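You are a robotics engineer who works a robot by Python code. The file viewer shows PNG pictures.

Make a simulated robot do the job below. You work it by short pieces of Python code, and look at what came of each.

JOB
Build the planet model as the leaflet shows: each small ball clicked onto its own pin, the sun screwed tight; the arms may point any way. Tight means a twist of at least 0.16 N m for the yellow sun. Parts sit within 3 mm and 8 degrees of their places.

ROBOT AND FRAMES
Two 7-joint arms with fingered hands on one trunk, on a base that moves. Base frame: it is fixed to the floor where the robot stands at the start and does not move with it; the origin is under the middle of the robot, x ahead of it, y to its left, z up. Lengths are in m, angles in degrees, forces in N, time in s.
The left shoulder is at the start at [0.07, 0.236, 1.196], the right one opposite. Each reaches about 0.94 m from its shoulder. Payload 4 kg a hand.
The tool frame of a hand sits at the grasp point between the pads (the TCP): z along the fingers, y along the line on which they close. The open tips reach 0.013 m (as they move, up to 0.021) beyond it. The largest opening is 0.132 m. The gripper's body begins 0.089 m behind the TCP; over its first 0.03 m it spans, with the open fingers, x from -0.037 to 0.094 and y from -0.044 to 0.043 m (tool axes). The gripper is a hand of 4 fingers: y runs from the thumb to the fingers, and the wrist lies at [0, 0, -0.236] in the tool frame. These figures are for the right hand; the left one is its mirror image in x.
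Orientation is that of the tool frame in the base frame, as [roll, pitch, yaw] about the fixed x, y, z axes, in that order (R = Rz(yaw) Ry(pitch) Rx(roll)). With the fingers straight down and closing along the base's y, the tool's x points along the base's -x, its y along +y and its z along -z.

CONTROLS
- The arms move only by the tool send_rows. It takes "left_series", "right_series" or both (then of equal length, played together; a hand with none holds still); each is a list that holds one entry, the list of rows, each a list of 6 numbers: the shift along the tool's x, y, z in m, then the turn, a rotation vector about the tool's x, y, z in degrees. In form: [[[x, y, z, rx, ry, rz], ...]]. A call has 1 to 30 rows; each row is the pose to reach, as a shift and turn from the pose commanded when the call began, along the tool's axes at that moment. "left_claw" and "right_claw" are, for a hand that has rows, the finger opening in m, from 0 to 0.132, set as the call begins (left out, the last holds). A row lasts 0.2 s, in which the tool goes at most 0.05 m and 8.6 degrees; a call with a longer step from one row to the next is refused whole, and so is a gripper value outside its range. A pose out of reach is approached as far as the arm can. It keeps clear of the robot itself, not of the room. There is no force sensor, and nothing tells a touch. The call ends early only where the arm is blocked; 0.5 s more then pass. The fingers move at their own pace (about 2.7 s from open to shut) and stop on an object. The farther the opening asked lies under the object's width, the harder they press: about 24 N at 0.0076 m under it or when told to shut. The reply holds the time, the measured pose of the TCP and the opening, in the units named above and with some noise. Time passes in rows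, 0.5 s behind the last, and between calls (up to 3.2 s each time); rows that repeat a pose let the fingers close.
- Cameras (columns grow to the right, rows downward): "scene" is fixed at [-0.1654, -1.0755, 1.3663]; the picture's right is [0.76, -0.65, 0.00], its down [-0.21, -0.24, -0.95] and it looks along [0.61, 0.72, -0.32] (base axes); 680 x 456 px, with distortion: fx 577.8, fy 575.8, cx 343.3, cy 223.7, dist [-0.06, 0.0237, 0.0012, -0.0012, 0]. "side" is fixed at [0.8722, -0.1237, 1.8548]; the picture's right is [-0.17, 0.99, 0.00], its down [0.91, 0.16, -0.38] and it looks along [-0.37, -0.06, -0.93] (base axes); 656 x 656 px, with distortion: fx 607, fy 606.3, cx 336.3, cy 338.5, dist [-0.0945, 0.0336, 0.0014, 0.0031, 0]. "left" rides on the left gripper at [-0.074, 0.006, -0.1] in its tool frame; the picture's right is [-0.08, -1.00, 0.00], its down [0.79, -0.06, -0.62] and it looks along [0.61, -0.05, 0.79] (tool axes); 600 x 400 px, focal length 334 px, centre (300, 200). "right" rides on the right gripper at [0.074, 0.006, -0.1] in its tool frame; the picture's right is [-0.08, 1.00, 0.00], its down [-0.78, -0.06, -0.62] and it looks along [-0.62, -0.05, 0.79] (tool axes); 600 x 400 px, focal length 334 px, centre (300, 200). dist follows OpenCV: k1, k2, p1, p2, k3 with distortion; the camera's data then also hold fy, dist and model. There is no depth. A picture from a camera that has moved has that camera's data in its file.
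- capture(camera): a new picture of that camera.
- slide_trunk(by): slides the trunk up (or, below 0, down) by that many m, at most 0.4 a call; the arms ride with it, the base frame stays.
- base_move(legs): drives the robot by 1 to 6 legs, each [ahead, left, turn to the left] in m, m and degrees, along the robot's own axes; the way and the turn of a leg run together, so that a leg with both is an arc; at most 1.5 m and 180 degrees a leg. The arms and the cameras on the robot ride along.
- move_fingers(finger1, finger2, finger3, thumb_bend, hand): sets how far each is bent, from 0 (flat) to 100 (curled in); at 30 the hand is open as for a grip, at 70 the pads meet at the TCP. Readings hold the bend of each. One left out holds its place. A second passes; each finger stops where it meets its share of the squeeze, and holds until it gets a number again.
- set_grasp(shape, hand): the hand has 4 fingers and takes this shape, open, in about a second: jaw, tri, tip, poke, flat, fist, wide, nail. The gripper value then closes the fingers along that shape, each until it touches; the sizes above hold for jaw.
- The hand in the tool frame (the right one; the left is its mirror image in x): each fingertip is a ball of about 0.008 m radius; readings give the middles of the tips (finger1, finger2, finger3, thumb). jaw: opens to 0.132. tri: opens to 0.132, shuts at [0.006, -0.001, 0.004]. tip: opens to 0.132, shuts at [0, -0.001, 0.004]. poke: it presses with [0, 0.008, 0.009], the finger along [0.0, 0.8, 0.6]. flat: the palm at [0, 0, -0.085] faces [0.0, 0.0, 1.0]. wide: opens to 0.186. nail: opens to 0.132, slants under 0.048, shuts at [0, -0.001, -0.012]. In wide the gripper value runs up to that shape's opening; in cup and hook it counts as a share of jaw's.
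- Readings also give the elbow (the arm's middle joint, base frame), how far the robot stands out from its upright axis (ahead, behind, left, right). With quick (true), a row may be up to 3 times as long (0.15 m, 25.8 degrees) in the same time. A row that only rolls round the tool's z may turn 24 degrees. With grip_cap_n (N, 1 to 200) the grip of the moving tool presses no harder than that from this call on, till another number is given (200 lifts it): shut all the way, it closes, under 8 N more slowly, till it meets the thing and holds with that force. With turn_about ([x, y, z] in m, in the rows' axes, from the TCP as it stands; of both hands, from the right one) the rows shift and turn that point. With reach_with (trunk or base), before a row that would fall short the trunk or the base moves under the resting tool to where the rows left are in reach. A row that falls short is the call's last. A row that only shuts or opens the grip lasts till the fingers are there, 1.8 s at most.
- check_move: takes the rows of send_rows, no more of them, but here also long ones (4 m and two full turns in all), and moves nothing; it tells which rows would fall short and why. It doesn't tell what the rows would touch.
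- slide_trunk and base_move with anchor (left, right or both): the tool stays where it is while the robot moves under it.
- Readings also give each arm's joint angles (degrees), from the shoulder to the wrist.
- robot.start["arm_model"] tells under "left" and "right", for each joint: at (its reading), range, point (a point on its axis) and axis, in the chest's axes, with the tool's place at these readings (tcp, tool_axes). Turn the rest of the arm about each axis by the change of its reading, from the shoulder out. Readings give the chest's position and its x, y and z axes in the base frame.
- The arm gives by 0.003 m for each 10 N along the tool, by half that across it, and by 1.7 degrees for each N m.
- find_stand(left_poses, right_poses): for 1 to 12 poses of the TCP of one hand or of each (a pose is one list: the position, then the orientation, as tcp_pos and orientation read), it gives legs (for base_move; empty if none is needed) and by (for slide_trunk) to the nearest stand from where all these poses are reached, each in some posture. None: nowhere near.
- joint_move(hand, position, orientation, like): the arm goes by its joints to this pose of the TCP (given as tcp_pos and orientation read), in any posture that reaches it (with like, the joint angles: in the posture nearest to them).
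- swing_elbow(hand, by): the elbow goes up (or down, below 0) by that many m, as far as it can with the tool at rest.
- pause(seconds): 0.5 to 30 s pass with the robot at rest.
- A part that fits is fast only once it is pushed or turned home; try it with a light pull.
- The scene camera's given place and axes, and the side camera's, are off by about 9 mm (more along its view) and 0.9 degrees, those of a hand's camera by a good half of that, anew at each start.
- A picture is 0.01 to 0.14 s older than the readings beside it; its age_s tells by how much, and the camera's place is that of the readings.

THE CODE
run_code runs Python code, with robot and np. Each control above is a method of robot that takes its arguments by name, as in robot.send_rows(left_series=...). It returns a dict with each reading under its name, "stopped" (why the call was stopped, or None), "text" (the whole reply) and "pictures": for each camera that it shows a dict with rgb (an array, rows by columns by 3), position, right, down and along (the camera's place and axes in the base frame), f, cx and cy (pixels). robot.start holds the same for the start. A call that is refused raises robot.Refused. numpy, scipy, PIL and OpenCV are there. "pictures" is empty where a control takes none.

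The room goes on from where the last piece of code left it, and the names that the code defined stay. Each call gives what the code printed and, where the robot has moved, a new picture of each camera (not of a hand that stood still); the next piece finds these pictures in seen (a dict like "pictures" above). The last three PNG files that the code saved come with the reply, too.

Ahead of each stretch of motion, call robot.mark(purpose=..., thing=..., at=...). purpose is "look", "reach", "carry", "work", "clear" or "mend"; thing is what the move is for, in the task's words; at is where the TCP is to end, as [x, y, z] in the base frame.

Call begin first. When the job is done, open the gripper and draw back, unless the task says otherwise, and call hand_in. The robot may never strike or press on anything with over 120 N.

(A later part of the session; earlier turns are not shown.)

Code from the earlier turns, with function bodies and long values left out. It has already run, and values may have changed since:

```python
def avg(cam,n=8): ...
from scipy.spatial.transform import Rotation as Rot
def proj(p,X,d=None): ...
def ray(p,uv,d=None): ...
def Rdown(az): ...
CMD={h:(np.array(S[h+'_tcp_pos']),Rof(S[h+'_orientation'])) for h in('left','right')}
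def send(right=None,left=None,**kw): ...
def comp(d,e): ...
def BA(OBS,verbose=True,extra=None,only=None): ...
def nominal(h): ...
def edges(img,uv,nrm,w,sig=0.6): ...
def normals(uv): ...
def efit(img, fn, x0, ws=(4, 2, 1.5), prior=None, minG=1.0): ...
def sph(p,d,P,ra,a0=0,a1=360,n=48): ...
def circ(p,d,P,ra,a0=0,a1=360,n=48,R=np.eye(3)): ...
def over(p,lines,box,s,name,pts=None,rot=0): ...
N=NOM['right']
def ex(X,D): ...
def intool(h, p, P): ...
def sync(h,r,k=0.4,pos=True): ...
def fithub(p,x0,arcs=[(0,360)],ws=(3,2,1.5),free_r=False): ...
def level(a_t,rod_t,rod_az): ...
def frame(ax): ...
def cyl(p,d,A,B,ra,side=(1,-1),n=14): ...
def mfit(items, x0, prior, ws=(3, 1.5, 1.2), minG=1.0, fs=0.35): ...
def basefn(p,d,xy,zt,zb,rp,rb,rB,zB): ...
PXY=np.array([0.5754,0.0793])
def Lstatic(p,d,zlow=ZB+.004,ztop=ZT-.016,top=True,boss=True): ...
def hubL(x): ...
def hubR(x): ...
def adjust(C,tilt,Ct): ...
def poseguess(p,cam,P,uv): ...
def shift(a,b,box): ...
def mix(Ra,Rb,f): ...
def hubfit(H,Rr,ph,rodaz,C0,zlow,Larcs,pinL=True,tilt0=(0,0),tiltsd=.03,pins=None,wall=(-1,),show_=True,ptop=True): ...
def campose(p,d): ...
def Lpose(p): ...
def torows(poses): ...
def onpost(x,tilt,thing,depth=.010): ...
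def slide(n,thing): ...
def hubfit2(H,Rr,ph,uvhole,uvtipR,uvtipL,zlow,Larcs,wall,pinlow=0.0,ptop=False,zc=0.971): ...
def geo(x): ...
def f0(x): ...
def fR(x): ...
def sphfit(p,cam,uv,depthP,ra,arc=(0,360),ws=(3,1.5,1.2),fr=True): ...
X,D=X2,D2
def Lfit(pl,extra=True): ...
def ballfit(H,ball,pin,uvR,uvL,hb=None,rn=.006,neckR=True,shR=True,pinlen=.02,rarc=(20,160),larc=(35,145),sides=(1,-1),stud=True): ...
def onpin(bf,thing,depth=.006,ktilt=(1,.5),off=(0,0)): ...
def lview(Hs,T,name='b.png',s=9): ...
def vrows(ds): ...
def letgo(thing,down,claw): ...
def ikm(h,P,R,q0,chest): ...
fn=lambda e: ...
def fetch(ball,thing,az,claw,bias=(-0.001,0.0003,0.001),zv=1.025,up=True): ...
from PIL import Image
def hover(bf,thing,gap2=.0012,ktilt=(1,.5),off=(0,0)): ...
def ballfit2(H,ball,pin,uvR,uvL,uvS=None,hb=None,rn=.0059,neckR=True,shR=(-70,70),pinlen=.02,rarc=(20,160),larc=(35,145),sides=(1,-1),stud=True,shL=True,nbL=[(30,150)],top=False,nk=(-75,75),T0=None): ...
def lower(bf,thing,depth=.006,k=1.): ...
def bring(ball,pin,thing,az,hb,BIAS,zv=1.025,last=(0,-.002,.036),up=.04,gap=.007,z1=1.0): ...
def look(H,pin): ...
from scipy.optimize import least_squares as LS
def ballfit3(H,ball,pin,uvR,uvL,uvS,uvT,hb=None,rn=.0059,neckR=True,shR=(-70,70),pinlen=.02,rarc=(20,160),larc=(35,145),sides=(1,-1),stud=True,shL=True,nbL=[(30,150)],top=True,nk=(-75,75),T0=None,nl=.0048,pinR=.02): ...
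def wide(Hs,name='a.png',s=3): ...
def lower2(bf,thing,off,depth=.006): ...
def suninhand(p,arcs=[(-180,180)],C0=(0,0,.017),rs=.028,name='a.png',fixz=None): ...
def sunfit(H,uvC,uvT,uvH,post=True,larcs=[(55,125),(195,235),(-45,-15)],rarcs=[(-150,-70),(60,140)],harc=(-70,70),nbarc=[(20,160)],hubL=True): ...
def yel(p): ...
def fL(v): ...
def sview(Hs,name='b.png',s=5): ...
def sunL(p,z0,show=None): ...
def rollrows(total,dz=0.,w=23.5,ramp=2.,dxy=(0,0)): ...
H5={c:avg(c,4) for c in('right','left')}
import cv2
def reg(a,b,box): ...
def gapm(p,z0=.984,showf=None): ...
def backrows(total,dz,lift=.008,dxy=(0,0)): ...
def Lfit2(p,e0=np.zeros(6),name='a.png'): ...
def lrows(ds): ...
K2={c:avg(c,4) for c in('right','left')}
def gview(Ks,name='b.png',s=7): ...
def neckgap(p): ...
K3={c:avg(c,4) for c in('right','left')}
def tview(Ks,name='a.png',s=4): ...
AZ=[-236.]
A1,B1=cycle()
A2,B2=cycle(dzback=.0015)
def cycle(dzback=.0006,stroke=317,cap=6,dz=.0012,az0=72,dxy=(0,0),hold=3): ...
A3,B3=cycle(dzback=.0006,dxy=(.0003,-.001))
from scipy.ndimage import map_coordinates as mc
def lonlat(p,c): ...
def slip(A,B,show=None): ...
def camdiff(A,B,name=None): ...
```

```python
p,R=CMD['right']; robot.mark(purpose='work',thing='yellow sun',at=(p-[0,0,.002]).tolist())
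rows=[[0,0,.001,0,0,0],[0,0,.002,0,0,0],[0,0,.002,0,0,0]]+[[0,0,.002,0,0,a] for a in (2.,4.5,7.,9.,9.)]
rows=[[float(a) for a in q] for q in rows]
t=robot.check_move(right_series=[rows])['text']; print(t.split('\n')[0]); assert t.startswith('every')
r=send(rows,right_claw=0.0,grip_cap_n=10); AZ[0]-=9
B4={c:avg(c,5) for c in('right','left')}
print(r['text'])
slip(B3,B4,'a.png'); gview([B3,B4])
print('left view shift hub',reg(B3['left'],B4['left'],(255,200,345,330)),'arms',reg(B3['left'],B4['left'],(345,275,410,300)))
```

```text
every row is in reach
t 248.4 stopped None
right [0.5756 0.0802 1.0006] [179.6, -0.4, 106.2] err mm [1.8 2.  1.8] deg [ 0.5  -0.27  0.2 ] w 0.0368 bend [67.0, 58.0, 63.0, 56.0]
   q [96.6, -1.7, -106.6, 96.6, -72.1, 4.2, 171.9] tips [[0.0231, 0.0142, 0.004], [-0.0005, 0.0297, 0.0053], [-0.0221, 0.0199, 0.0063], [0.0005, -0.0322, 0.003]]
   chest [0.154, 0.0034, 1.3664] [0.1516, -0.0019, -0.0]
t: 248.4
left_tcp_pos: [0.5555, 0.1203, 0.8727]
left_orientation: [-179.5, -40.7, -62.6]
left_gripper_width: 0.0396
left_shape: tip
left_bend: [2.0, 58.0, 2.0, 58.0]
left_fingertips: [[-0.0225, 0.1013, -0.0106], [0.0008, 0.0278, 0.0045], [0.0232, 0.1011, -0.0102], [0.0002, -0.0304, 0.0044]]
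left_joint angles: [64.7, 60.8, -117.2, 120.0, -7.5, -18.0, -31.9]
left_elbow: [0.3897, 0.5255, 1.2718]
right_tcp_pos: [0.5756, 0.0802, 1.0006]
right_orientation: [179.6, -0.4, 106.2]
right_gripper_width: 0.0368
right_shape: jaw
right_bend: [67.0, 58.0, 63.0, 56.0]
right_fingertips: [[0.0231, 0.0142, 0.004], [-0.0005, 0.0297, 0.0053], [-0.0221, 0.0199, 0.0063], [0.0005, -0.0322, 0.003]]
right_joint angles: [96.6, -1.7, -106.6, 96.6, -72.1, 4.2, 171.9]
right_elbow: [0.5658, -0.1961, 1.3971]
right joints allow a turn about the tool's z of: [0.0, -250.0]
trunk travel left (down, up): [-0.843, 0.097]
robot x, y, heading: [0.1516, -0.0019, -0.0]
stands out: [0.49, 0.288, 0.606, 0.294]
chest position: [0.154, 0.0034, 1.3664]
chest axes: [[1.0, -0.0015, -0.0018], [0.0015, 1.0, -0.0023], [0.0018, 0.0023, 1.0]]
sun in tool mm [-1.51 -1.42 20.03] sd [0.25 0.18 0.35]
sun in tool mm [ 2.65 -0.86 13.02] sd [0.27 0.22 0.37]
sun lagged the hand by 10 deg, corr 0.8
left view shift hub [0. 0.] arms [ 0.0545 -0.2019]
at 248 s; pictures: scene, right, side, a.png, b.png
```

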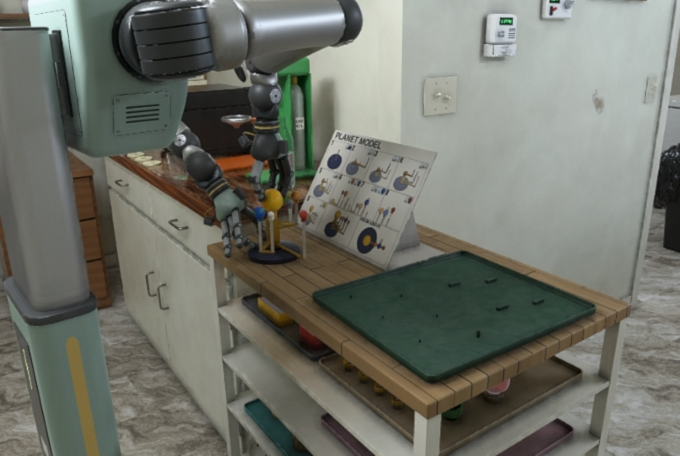

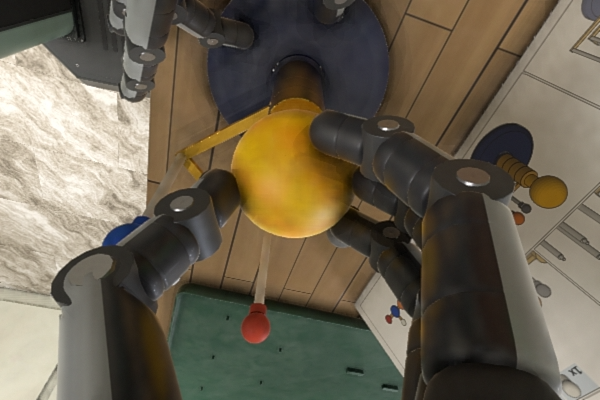

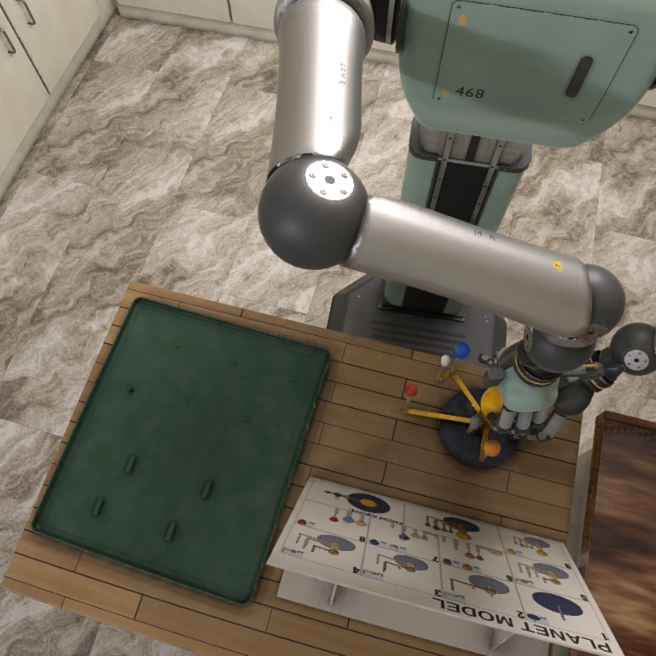

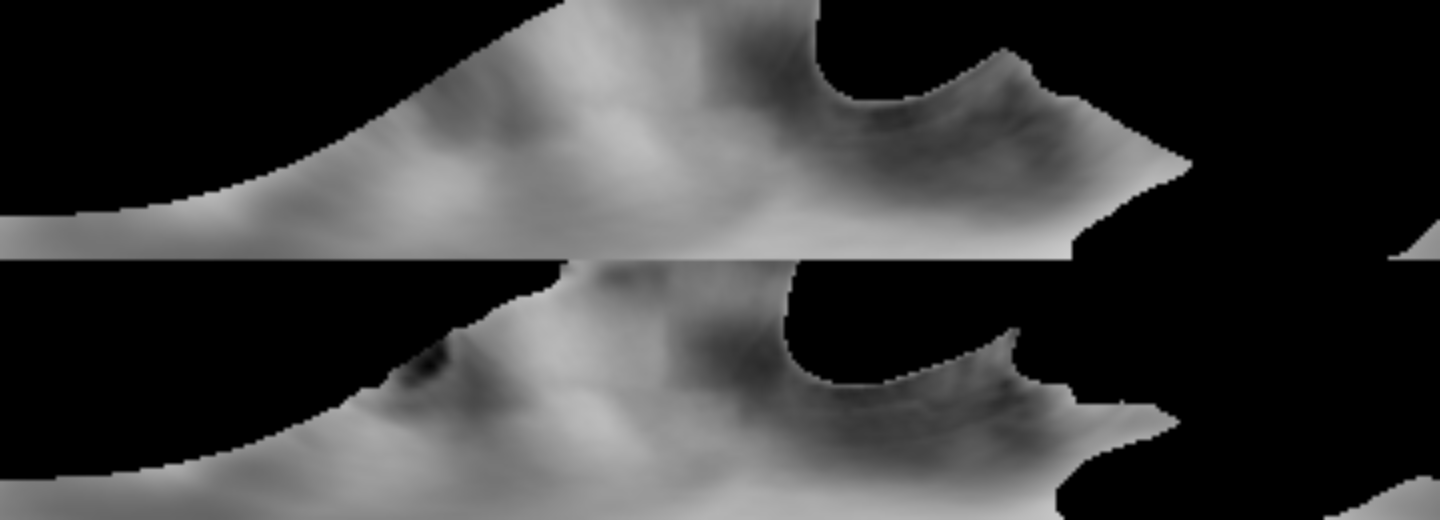

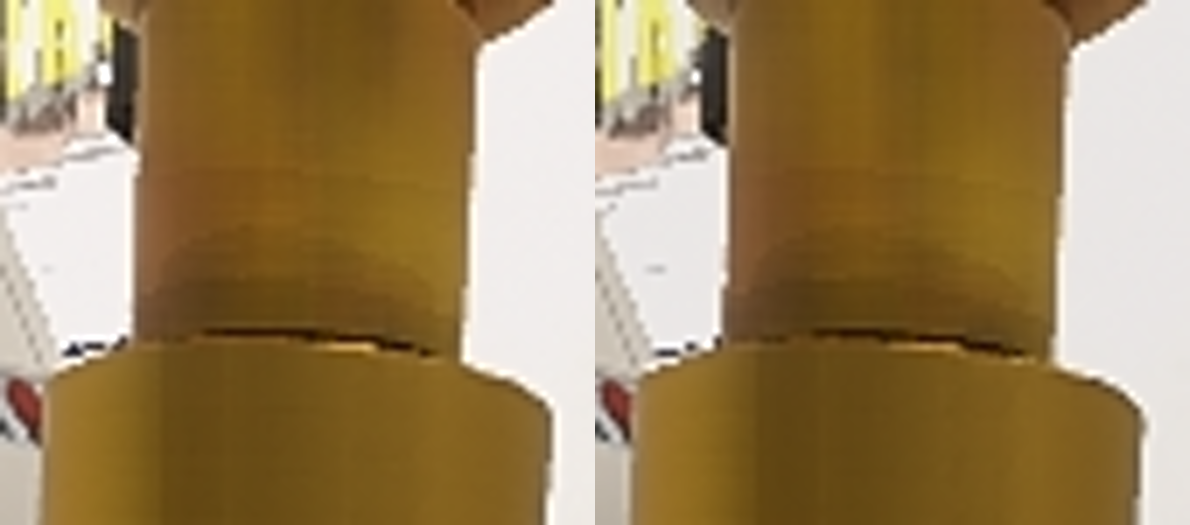

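```python
p,R=CMD['right']; robot.mark(purpose='clear',thing='yellow sun',at=p.tolist())
r=send([[0.]*6],right_claw=.056)
O4={c:avg(c,5) for c in('right','left')}
def handmask(p):
    a=np.asarray(p['rgb'],float); return a
def camdiff2(A,B,polys,name=None):
    a,b=A['right'],B['right']; ga=np.asarray(a['rgb'],float).mean(2).astype(np.uint8); gb=np.asarray(b['rgb'],float).mean(2).astype(np.uint8)
    X3=[];U=[]
    for kind,poly in polys:
        m=np.zeros(ga.shape,np.uint8); cv2.fillPoly(m,[np.array(poly,np.int32)],255)
        pts=cv2.goodFeaturesToTrack(ga,60,.02,6,mask=m)
        if pts is None: continue
        pts=pts.reshape(-1,2); q,st,_=cv2.calcOpticalFlowPyrLK(ga,gb,pts.astype(np.float32),None,winSize=(15,15),maxLevel=2)
        for u,w,s in zip(pts,q,st.ravel()):
            if not s: continue
            c,v=ray(a,u,D['right'])
            if kind=='leaf': nn=np.array([.26,0,-.15]); P=c+v*((np.array([.705,0,.84])-c)@nn/(v@nn))
            else: P=c+v*(kind-c[2])/v[2]
            X3.append(P);U.append((u,w))
    X3=np.array(X3); U=np.array(U)
    f=lambda e:np.r_[(proj(a,X3,D['right']+e)-U[:,1]).ravel(),e[:3]*30]
    s=LS(f,np.zeros(6),loss='cauchy',f_scale=.2); R0=campose(a,D['right'])[1]; c1,R1=campose(a,D['right']+s.x)
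    res=np.linalg.norm(f(s.x)[:-3].reshape(-1,2),axis=1); J=s.jac; cov=np.linalg.inv(J.T@J)*np.median(res)**2
    w=Rot.from_matrix(R1@R0.T).as_rotvec(degrees=True); print('n',len(X3),'inl',(res<.4).sum(),'med',round(np.median(res),2),'turn deg',np.round(w,3),'sd',np.round(np.degrees(np.sqrt(np.diag(R0@cov[3:,3:]@R0.T))),3),'cam shift mm',np.round((c1-campose(a,D['right'])[0])*1000,2))
    if name: over(a,[],(0,0,600,400),2,name,U[res<.4,0])
    return w
polys=[(0.,[(8,90),(105,95),(140,115),(138,200),(45,255),(8,250)]),('leaf',[(480,110),(592,8),(592,392),(575,392),(530,170)]),(.8372,[(395,10),(500,10),(430,100),(395,100)]),(.8445,[(190,300),(235,305),(235,350),(330,345),(385,392),(190,392)]),('leaf',[(375,305),(400,285),(400,345),(385,345)])]
w=camdiff2(B4,O4,polys,'b.png'); print('twist N m',-w[2]/1.7)
cs4=suninhand(O4['right'],C0=(0,0,.018),arcs=[(-170,-60),(50,150)],name='a.png')
```

```text
t 250.1 stopped None
right [0.5777 0.0769 0.998 ] [179.8, 0.0, 105.8] err mm [ 3.9 -1.3 -0.8] deg [ 0.05 -0.19 -0.2 ] w 0.058 bend [53.0, 53.0, 53.0, 52.0]
   q [96.5, -1.8, -106.9, 96.5, -72.2, 4.2, 172.1] tips [[0.0229, 0.0369, 0.0041], [0.0001, 0.0358, 0.0045], [-0.0231, 0.0362, 0.0044], [-0.0004, -0.0392, 0.0034]]
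   chest [0.1549, 0.0024, 1.3673] [0.1516, -0.002, -0.0]
n 98 inl 78 med 0.11 turn deg [-0.207  0.076 -0.502] sd [0.009 0.006 0.009] cam shift mm [ 1.23 -3.5  -3.3 ]
twist N m 0.2955055467168525
sun in tool mm [ 0.62 -0.89 16.29] sd [0.16 0.11 0.23]
at 250 s; pictures: scene, right, side, b.png, a.png
```

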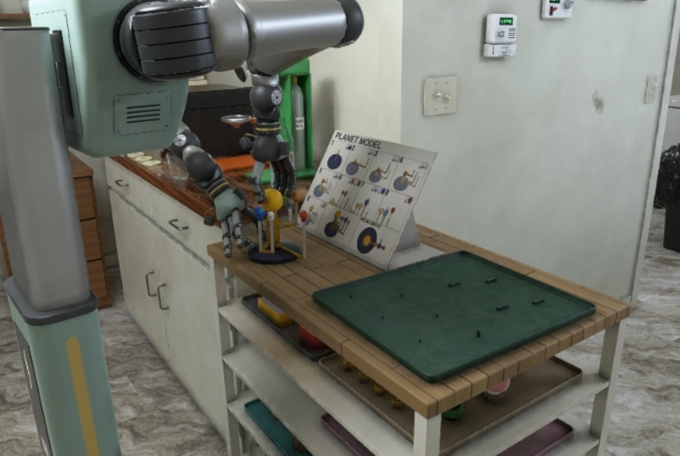

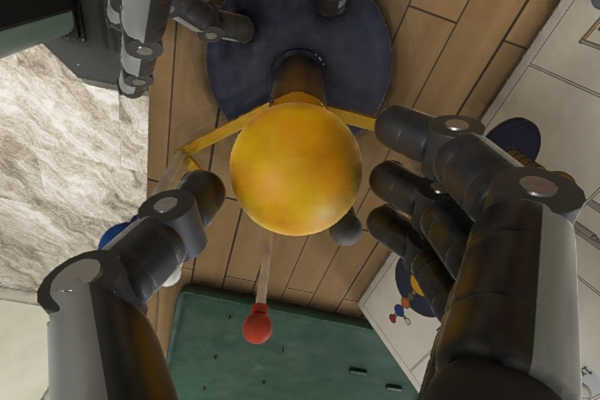

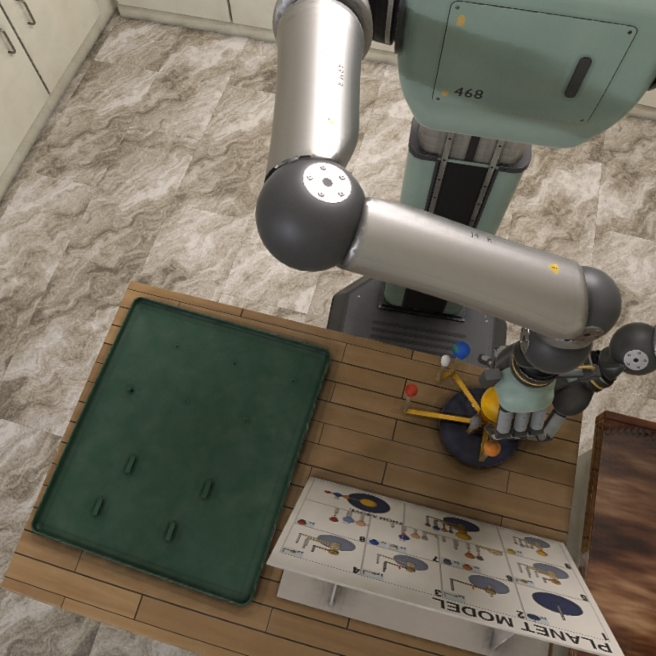

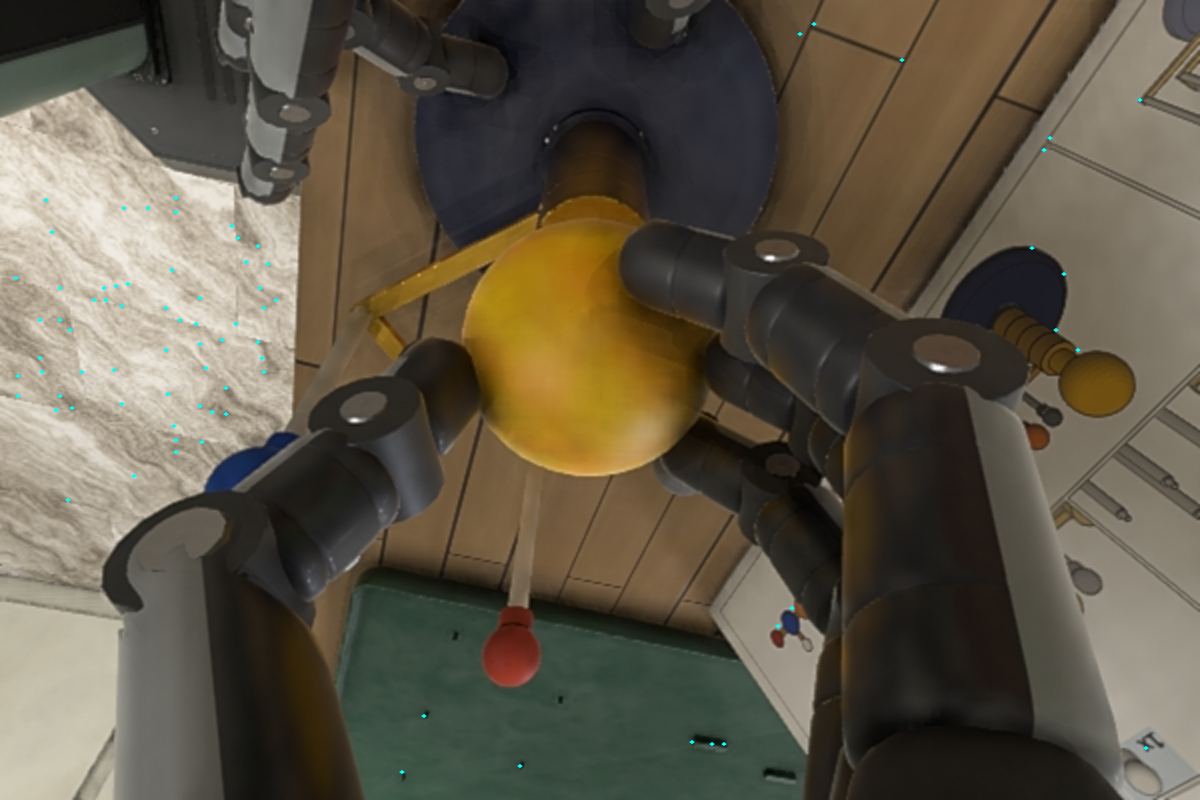

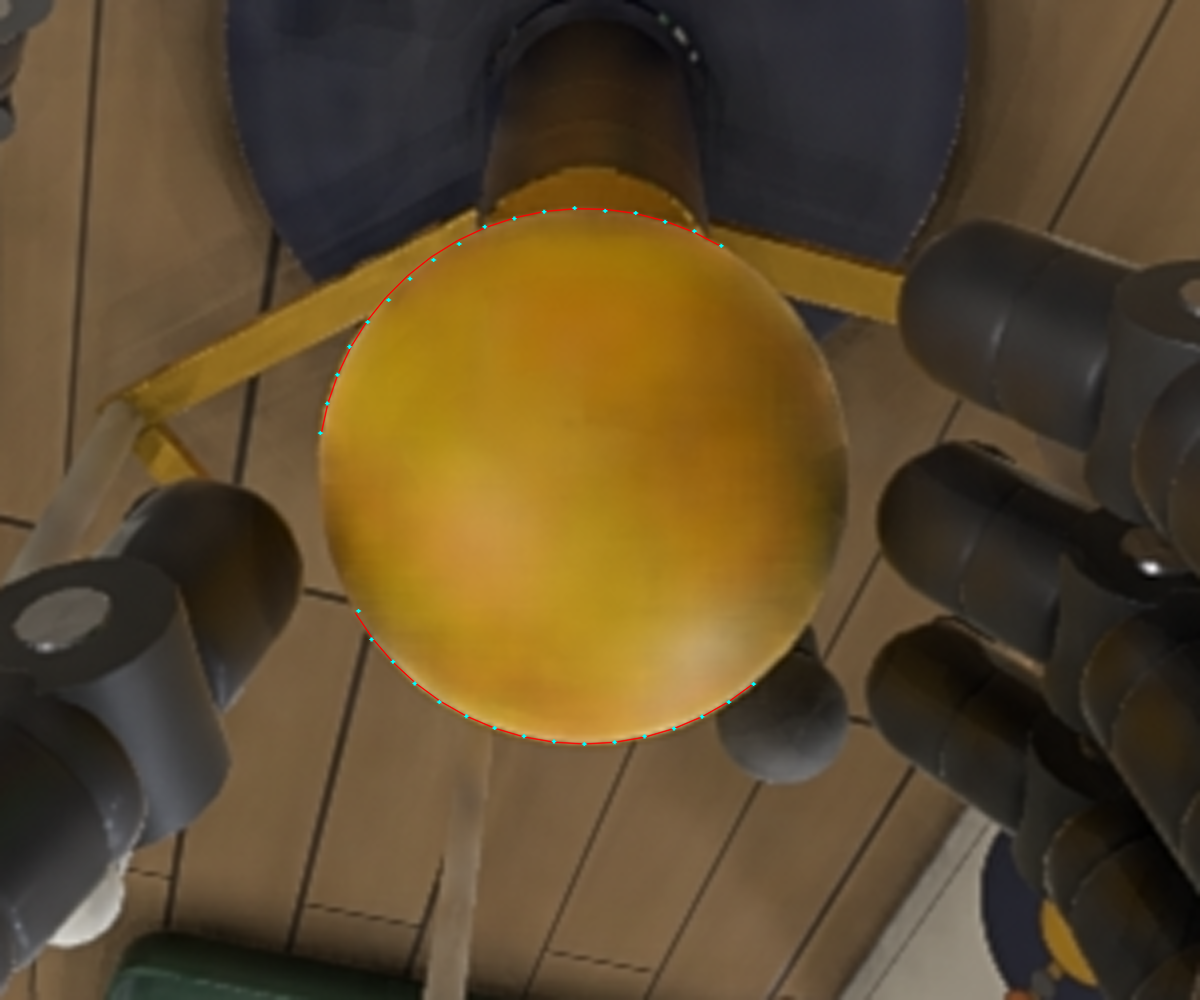

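```python
p,R=CMD['right']; Rn=Rdown(166); dz=-.0085
rows=[]
for a,s in zip((0,10,30,50,60,60),(0,0,.1,.45,.85,1)):
    rows.append([float(q) for q in R.T@np.array([-.0009*min(1,a/50),.0016*min(1,a/50),dz*s])]+[0.,0.,-float(a)])
rows=rows[1:]
robot.mark(purpose='reach',thing='yellow sun',at=(p+[-.0009,.0016,dz]).tolist())
r=send(rows,right_claw=.068); AZ[0]+=60
A5={c:avg(c,4) for c in('right','left')}
cs5=suninhand(A5['right'],C0=(0,0,.008),arcs=[(-170,-20),(20,170)],name='a.png')
```

```text
Traceback (most recent call last):
  File "code134", line 7, in <module>
    r=send(rows,right_claw=.068); AZ[0]+=60
  File "code10", line 42, in send
    r=robot.send_rows(**a,**kw)
Refused: row 3 steps farther than a row can; nothing moved
at 250 s; pictures: scene, side
```

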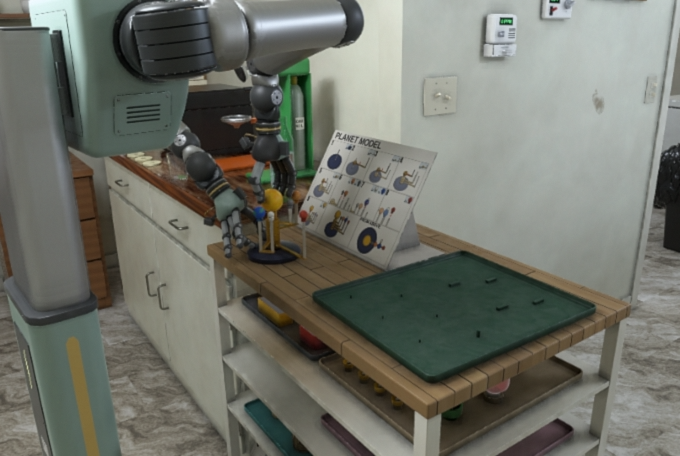

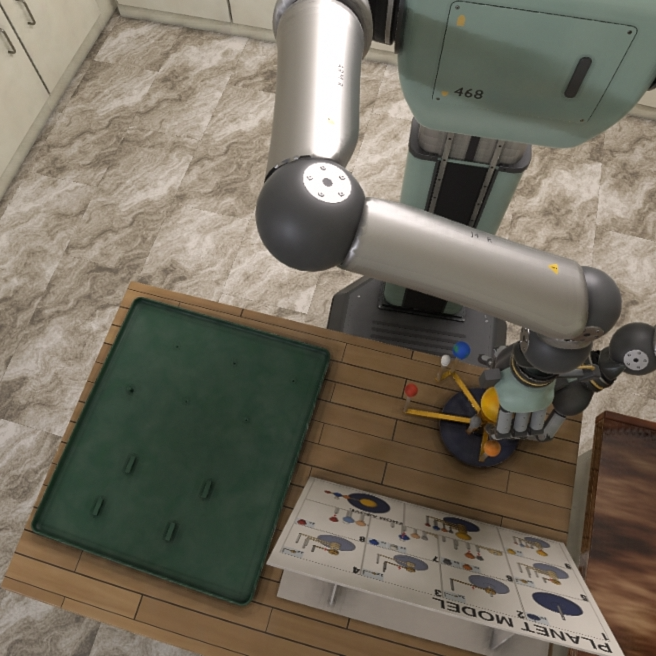

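```python
p,R=CMD['right']; rows=[]
for a,z in zip((6,24,42,54,60,60),(.002,.003,.0025,.001,-.005,-.0085)):
    rows.append([float(q) for q in R.T@np.array([-.0009*a/60,.0016*a/60,z])]+[0.,0.,-float(a)])
robot.mark(purpose='reach',thing='yellow sun',at=(p+[-.0009,.0016,-.0085]).tolist())
r=send(rows,right_claw=.064); AZ[0]+=60
A5={c:avg(c,4) for c in('right','left')}
cs5=suninhand(A5['right'],C0=(0,0,.008),arcs=[(-160,-30),(30,160)],name='a.png')
```

```text
t 251.6 stopped None
right [0.5758 0.0785 0.9888] [179.9, 0.1, 166.0] err mm [ 2.9 -1.3 -1.5] deg [ 0.07 -0.12  0.  ] w 0.0632 bend [51.0, 51.0, 51.0, 51.0]
   q [102.6, -4.8, -114.7, 97.4, -63.1, 8.9, 115.7] tips [[0.0229, 0.0398, 0.0045], [0.0002, 0.0399, 0.0049], [-0.0227, 0.0404, 0.0052], [0.0001, -0.0415, 0.0028]]
   chest [0.1541, 0.0023, 1.3621] [0.1516, -0.0019, -0.0]
sun in tool mm [-0.48 -1.32  7.94] sd [0.12 0.07 0.16]
at 252 s; pictures: scene, right, side, a.png
```

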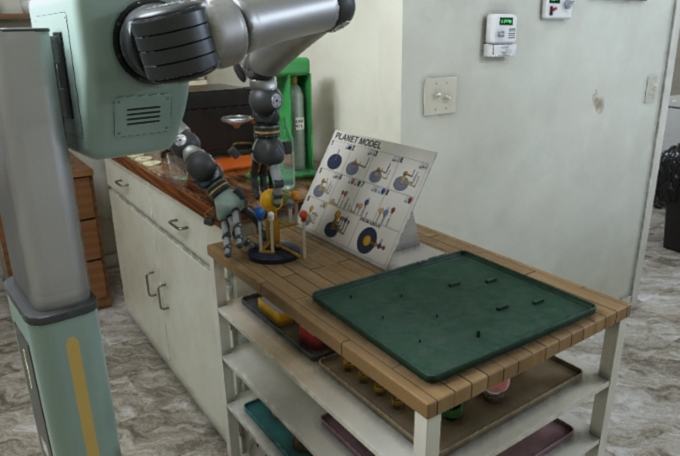

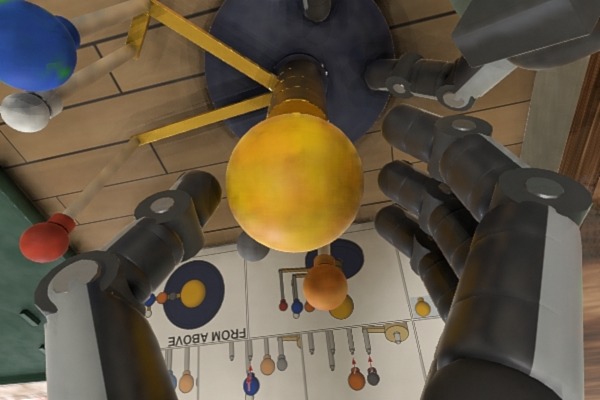

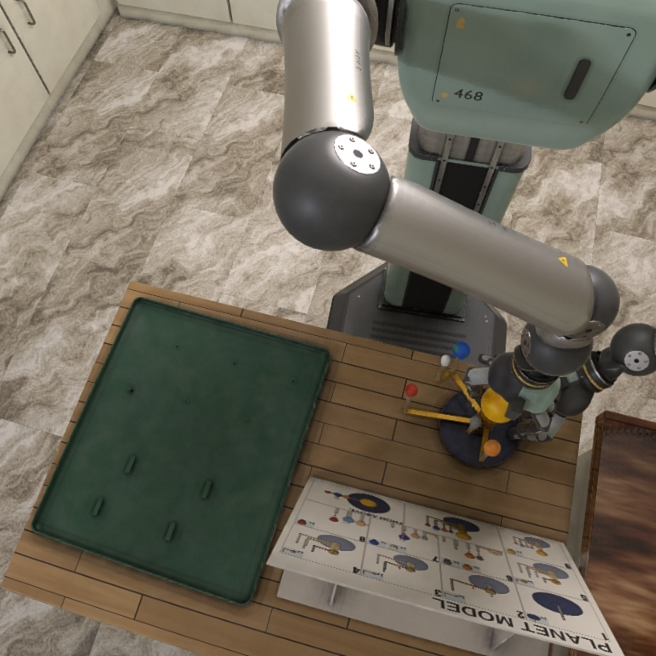

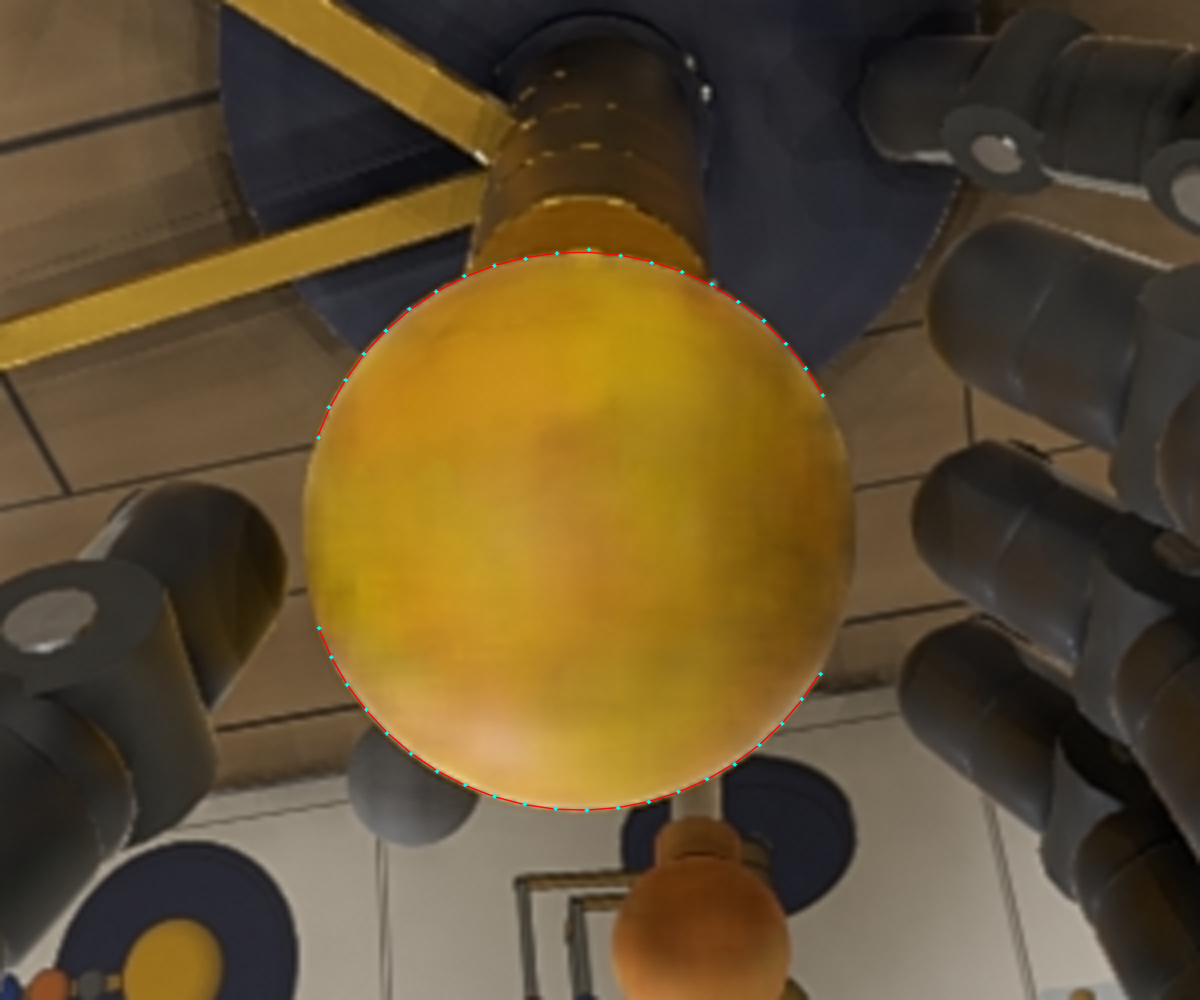

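```python
p,R=CMD['right']; robot.mark(purpose='work',thing='yellow sun',at=p.tolist())
r=send([[0,-.0003,.0008,0,0,0]]*7,right_claw=.047,grip_cap_n=14)
G5={c:avg(c,5) for c in('right','left')}; q0=r['right_joint angles']
r=send([[0.,0,0,0,0,a] for a in (2.5,5.5,8.,8.)]); AZ[0]-=8
B5={c:avg(c,5) for c in('right','left')}
def slip2(A,B,z=.007):
    ca=suninhand(A['right'],C0=(0,-.001,z),arcs=[(-160,-60),(60,150)],name=None); cb=suninhand(B['right'],C0=ca,arcs=[(-160,-60),(60,150)],name=None)
    a,ma=lonlat(A['right'],ca); b,mb=lonlat(B['right'],cb); sc=[]
    def hp(x,m):
        w=m.astype(float); return x-cv2.GaussianBlur(x*w,(0,0),12)/(cv2.GaussianBlur(w,(0,0),12)+1e-6)
    a2,b2=hp(a,ma),hp(b,mb); S=np.arange(-10,45)
    for s in S:
        m=ma&np.roll(mb,s,1); sc.append(np.corrcoef(a2[m],np.roll(b2,s,1)[m])[0,1])
    i=int(np.argmax(sc)); s=S[i]+(sc[i-1]-sc[i+1])/(2*(sc[i-1]-2*sc[i]+sc[i+1])); print('sun lagged the hand by %.1f deg, corr %.2f'%(s,sc[i])); return s
slip2(G5,B5)
def camdiff3(A,B,yaw0,polys,name=None):
    a,b=A['right'],B['right']; ga=np.asarray(a['rgb'],float).mean(2).astype(np.uint8); gb=np.asarray(b['rgb'],float).mean(2).astype(np.uint8)
    X3=[];U=[]
    for kind,poly in polys:
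        m=np.zeros(ga.shape,np.uint8); cv2.fillPoly(m,[np.array(poly,np.int32)],255)
        pts=cv2.goodFeaturesToTrack(ga,80,.01,5,mask=m)
        if pts is None: continue
        pts=pts.reshape(-1,2); P3=[]
        for u in pts:
            c,v=ray(a,u,D['right'])
            if kind=='leaf': nn=np.array([.26,0,-.15]); P3.append(c+v*((np.array([.705,0,.84])-c)@nn/(v@nn)))
            else: P3.append(c+v*(kind-c[2])/v[2])
        P3=np.array(P3); g=proj(b,P3,D['right']).astype(np.float32)
        q,st,_=cv2.calcOpticalFlowPyrLK(ga,gb,pts.astype(np.float32),g.copy(),winSize=(11,11),maxLevel=1,flags=cv2.OPTFLOW_USE_INITIAL_FLOW)
        for P,u,w,s in zip(P3,pts,q,st.ravel()):
            if s: X3.append(P);U.append((u,w))
    X3=np.array(X3); U=np.array(U)
    f=lambda e:np.r_[(proj(b,X3,D['right']+e)-U[:,1]).ravel(),e[:3]*30]
    s=LS(f,np.zeros(6),loss='cauchy',f_scale=.25); c0,R0=campose(a,D['right']); c1,R1=campose(b,D['right']+s.x)
    res=np.linalg.norm(f(s.x)[:-3].reshape(-1,2),axis=1); J=s.jac; cov=np.linalg.inv(J.T@J)*np.median(res)**2
    w=Rot.from_matrix(R1@R0.T).as_rotvec(degrees=True); t0=CMD['right'][0]+[.002,-.001,0]; dt=c1+R1@R0.T@(t0-c0)-t0
    print('n',len(X3),'inl',(res<.5).sum(),'med',round(np.median(res),2),'turn deg',np.round(w,3),'lag',round(w[2]-yaw0,3),'sd',np.round(np.degrees(np.sqrt(np.diag(R0@cov[3:,3:]@R0.T))),3),'TCP shift mm',np.round(dt*1000,2))
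    if name: over(a,[],(0,0,600,400),2,name,U[res<.5,0])
    return w
polys5=[('leaf',[(175,285),(215,262),(295,262),(295,318),(355,318),(355,245),(385,250),(425,310),(425,392),(185,392)]),(.8372,[(5,135),(190,25),(195,100),(110,130),(60,200),(5,200)]),(.8372,[(400,8),(440,8),(440,45),(400,45)]),(.8372,[(470,110),(525,85),(520,160),(495,130)]),(.8445,[(5,220),(15,230),(45,300),(40,375),(5,375)]),(.898,[(572,90),(595,70),(595,185),(565,165)])]
camdiff3(A5,G5,0,polys5); camdiff3(G5,B5,-8,polys5,'b.png')
print('left view: arms',reg(G5['left'],B5['left'],(345,275,410,300)),'base',reg(G5['left'],B5['left'],(230,90,380,150)))
```

```text
t 254.0 stopped None
right [0.5741 0.0779 0.9893] [179.9, 0.1, 165.9] err mm [ 1.2 -1.6 -0.2] deg [ 0.07 -0.12 -0.1 ] w 0.0466 bend [57.0, 55.0, 57.0, 56.0]
   q [102.5, -4.7, -114.7, 97.6, -63.1, 8.8, 115.9] tips [[0.0228, 0.0304, 0.0044], [0.0006, 0.0333, 0.0065], [-0.0234, 0.03, 0.0045], [0.0002, -0.0335, 0.0042]]
   chest [0.1539, 0.0019, 1.3621] [0.1516, -0.0019, -0.0]
t 255.3 stopped None
right [0.5745 0.0781 0.9885] [-179.8, 0.1, 158.2] err mm [ 1.6 -1.4 -1. ] deg [-0.22 -0.02  0.2 ] w 0.047 bend [57.0, 54.0, 57.0, 55.0]
   q [101.4, -4.4, -113.6, 97.2, -64.7, 8.3, 122.7] tips [[0.0232, 0.0291, 0.0047], [0.0001, 0.0339, 0.005], [-0.0229, 0.0289, 0.0054], [0.0002, -0.0335, 0.0042]]
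   chest [0.1538, 0.0019, 1.3621] [0.1516, -0.0019, -0.0]
sun in tool mm [-1.07 -0.42  7.59] sd [0.15 0.11 0.22]
sun in tool mm [-1.34  0.63  6.82] sd [0.15 0.11 0.22]
sun lagged the hand by 7.5 deg, corr 0.97
n 250 inl 93 med 1.01 turn deg [ 0.078  0.366 -0.161] lag -0.161 sd [0.068 0.158 0.052] TCP shift mm [-0.17 -0.67  0.87]
n 168 inl 77 med 0.71 turn deg [-0.158  0.23  -7.57 ] lag 0.43 sd [0.077 0.169 0.07 ] TCP shift mm [-0.4  -1.44 -0.64]
left view: arms [-0.2167 -0.4231] base [ 0.0855 -0.732 ]
at 255 s; pictures: scene, right, side, b.png
```

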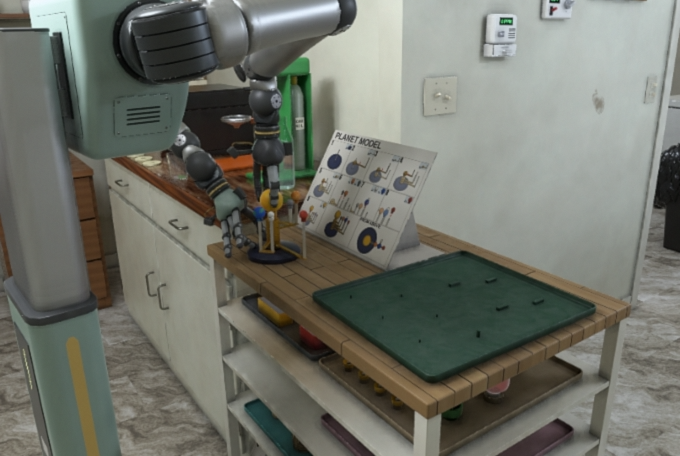

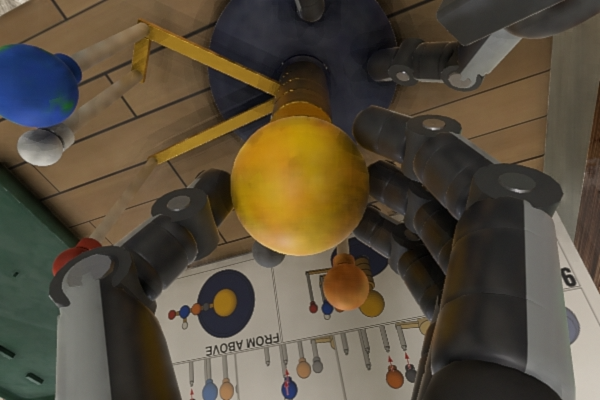

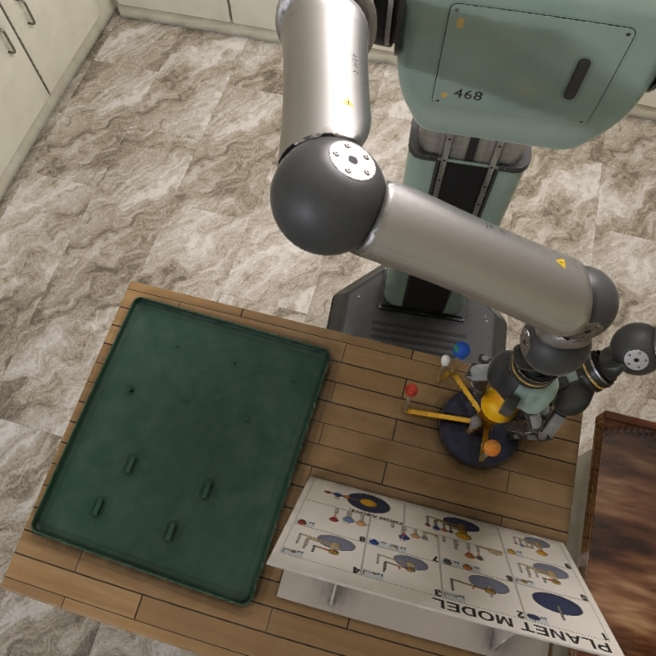

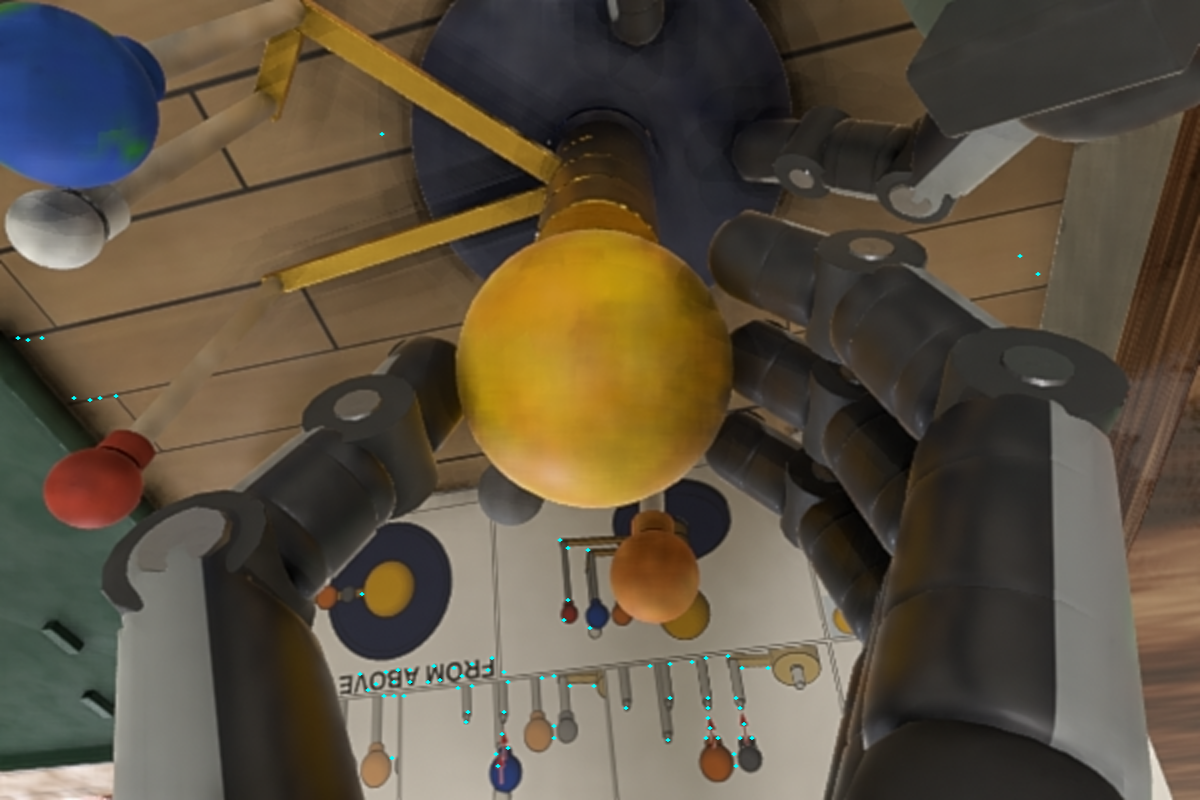

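```python
p,R=CMD['right']; robot.mark(purpose='work',thing='yellow sun',at=p.tolist())
r=send([[0.]*6]*3+[[0.,0,0,0,0,a] for a in (2.,4.5,7.,7.)],right_claw=0.0,grip_cap_n=18); AZ[0]-=7
B6={c:avg(c,5) for c in('right','left')}; q6=r['right_joint angles']
slip2(B5,B6); 
polys6=[('leaf',[(178,280),(215,268),(300,265),(315,325),(385,325),(425,320),(425,392),(185,392)]),(.8372,[(100,95),(200,85),(205,110),(150,145),(90,160)]),(.8372,[(400,8),(440,8),(440,35),(400,35)]),(.8372,[(480,95),(535,70),(530,150),(505,125)]),(.8445,[(5,200),(30,230),(45,300),(50,390),(5,390)]),(.8372,[(160,5),(205,5),(205,45)])]
camdiff3(B5,B6,-7,polys6,'b.png')
print('left view: arms',reg(G5['left'],B6['left'],(345,275,410,300)),'base',reg(G5['left'],B6['left'],(230,90,380,150)))
gview([G5,B6],'a.png')
```

```text
t 257.0 stopped None
right [0.5735 0.0778 0.9895] [180.0, 0.2, 152.0] err mm [ 0.6 -1.7  0. ] deg [-0.1  -0.18  1.  ] w 0.0434 bend [62.0, 54.0, 59.0, 56.0]
   q [100.6, -3.7, -112.6, 97.6, -65.6, 7.2, 128.6] tips [[0.0228, 0.0222, 0.0043], [0.0001, 0.0339, 0.005], [-0.0221, 0.0259, 0.0037], [-0.0002, -0.0321, 0.0032]]
   chest [0.1536, 0.0008, 1.363] [0.1516, -0.0019, -0.0]
sun in tool mm [-1.34  0.63  6.81] sd [0.15 0.11 0.22]
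sun in tool mm [-2.14  1.46  7.38] sd [0.16 0.11 0.21]
sun lagged the hand by 5.3 deg, corr 0.97
n 155 inl 74 med 0.61 turn deg [ 0.385 -0.37  -5.863] lag 1.137 sd [0.088 0.179 0.072] TCP shift mm [-1.35 -0.71 -0.26]
left view: arms [-0.0404 -0.4066] base [ 0.0367 -0.227 ]
at 257 s; pictures: scene, right, side, b.png, a.png
```

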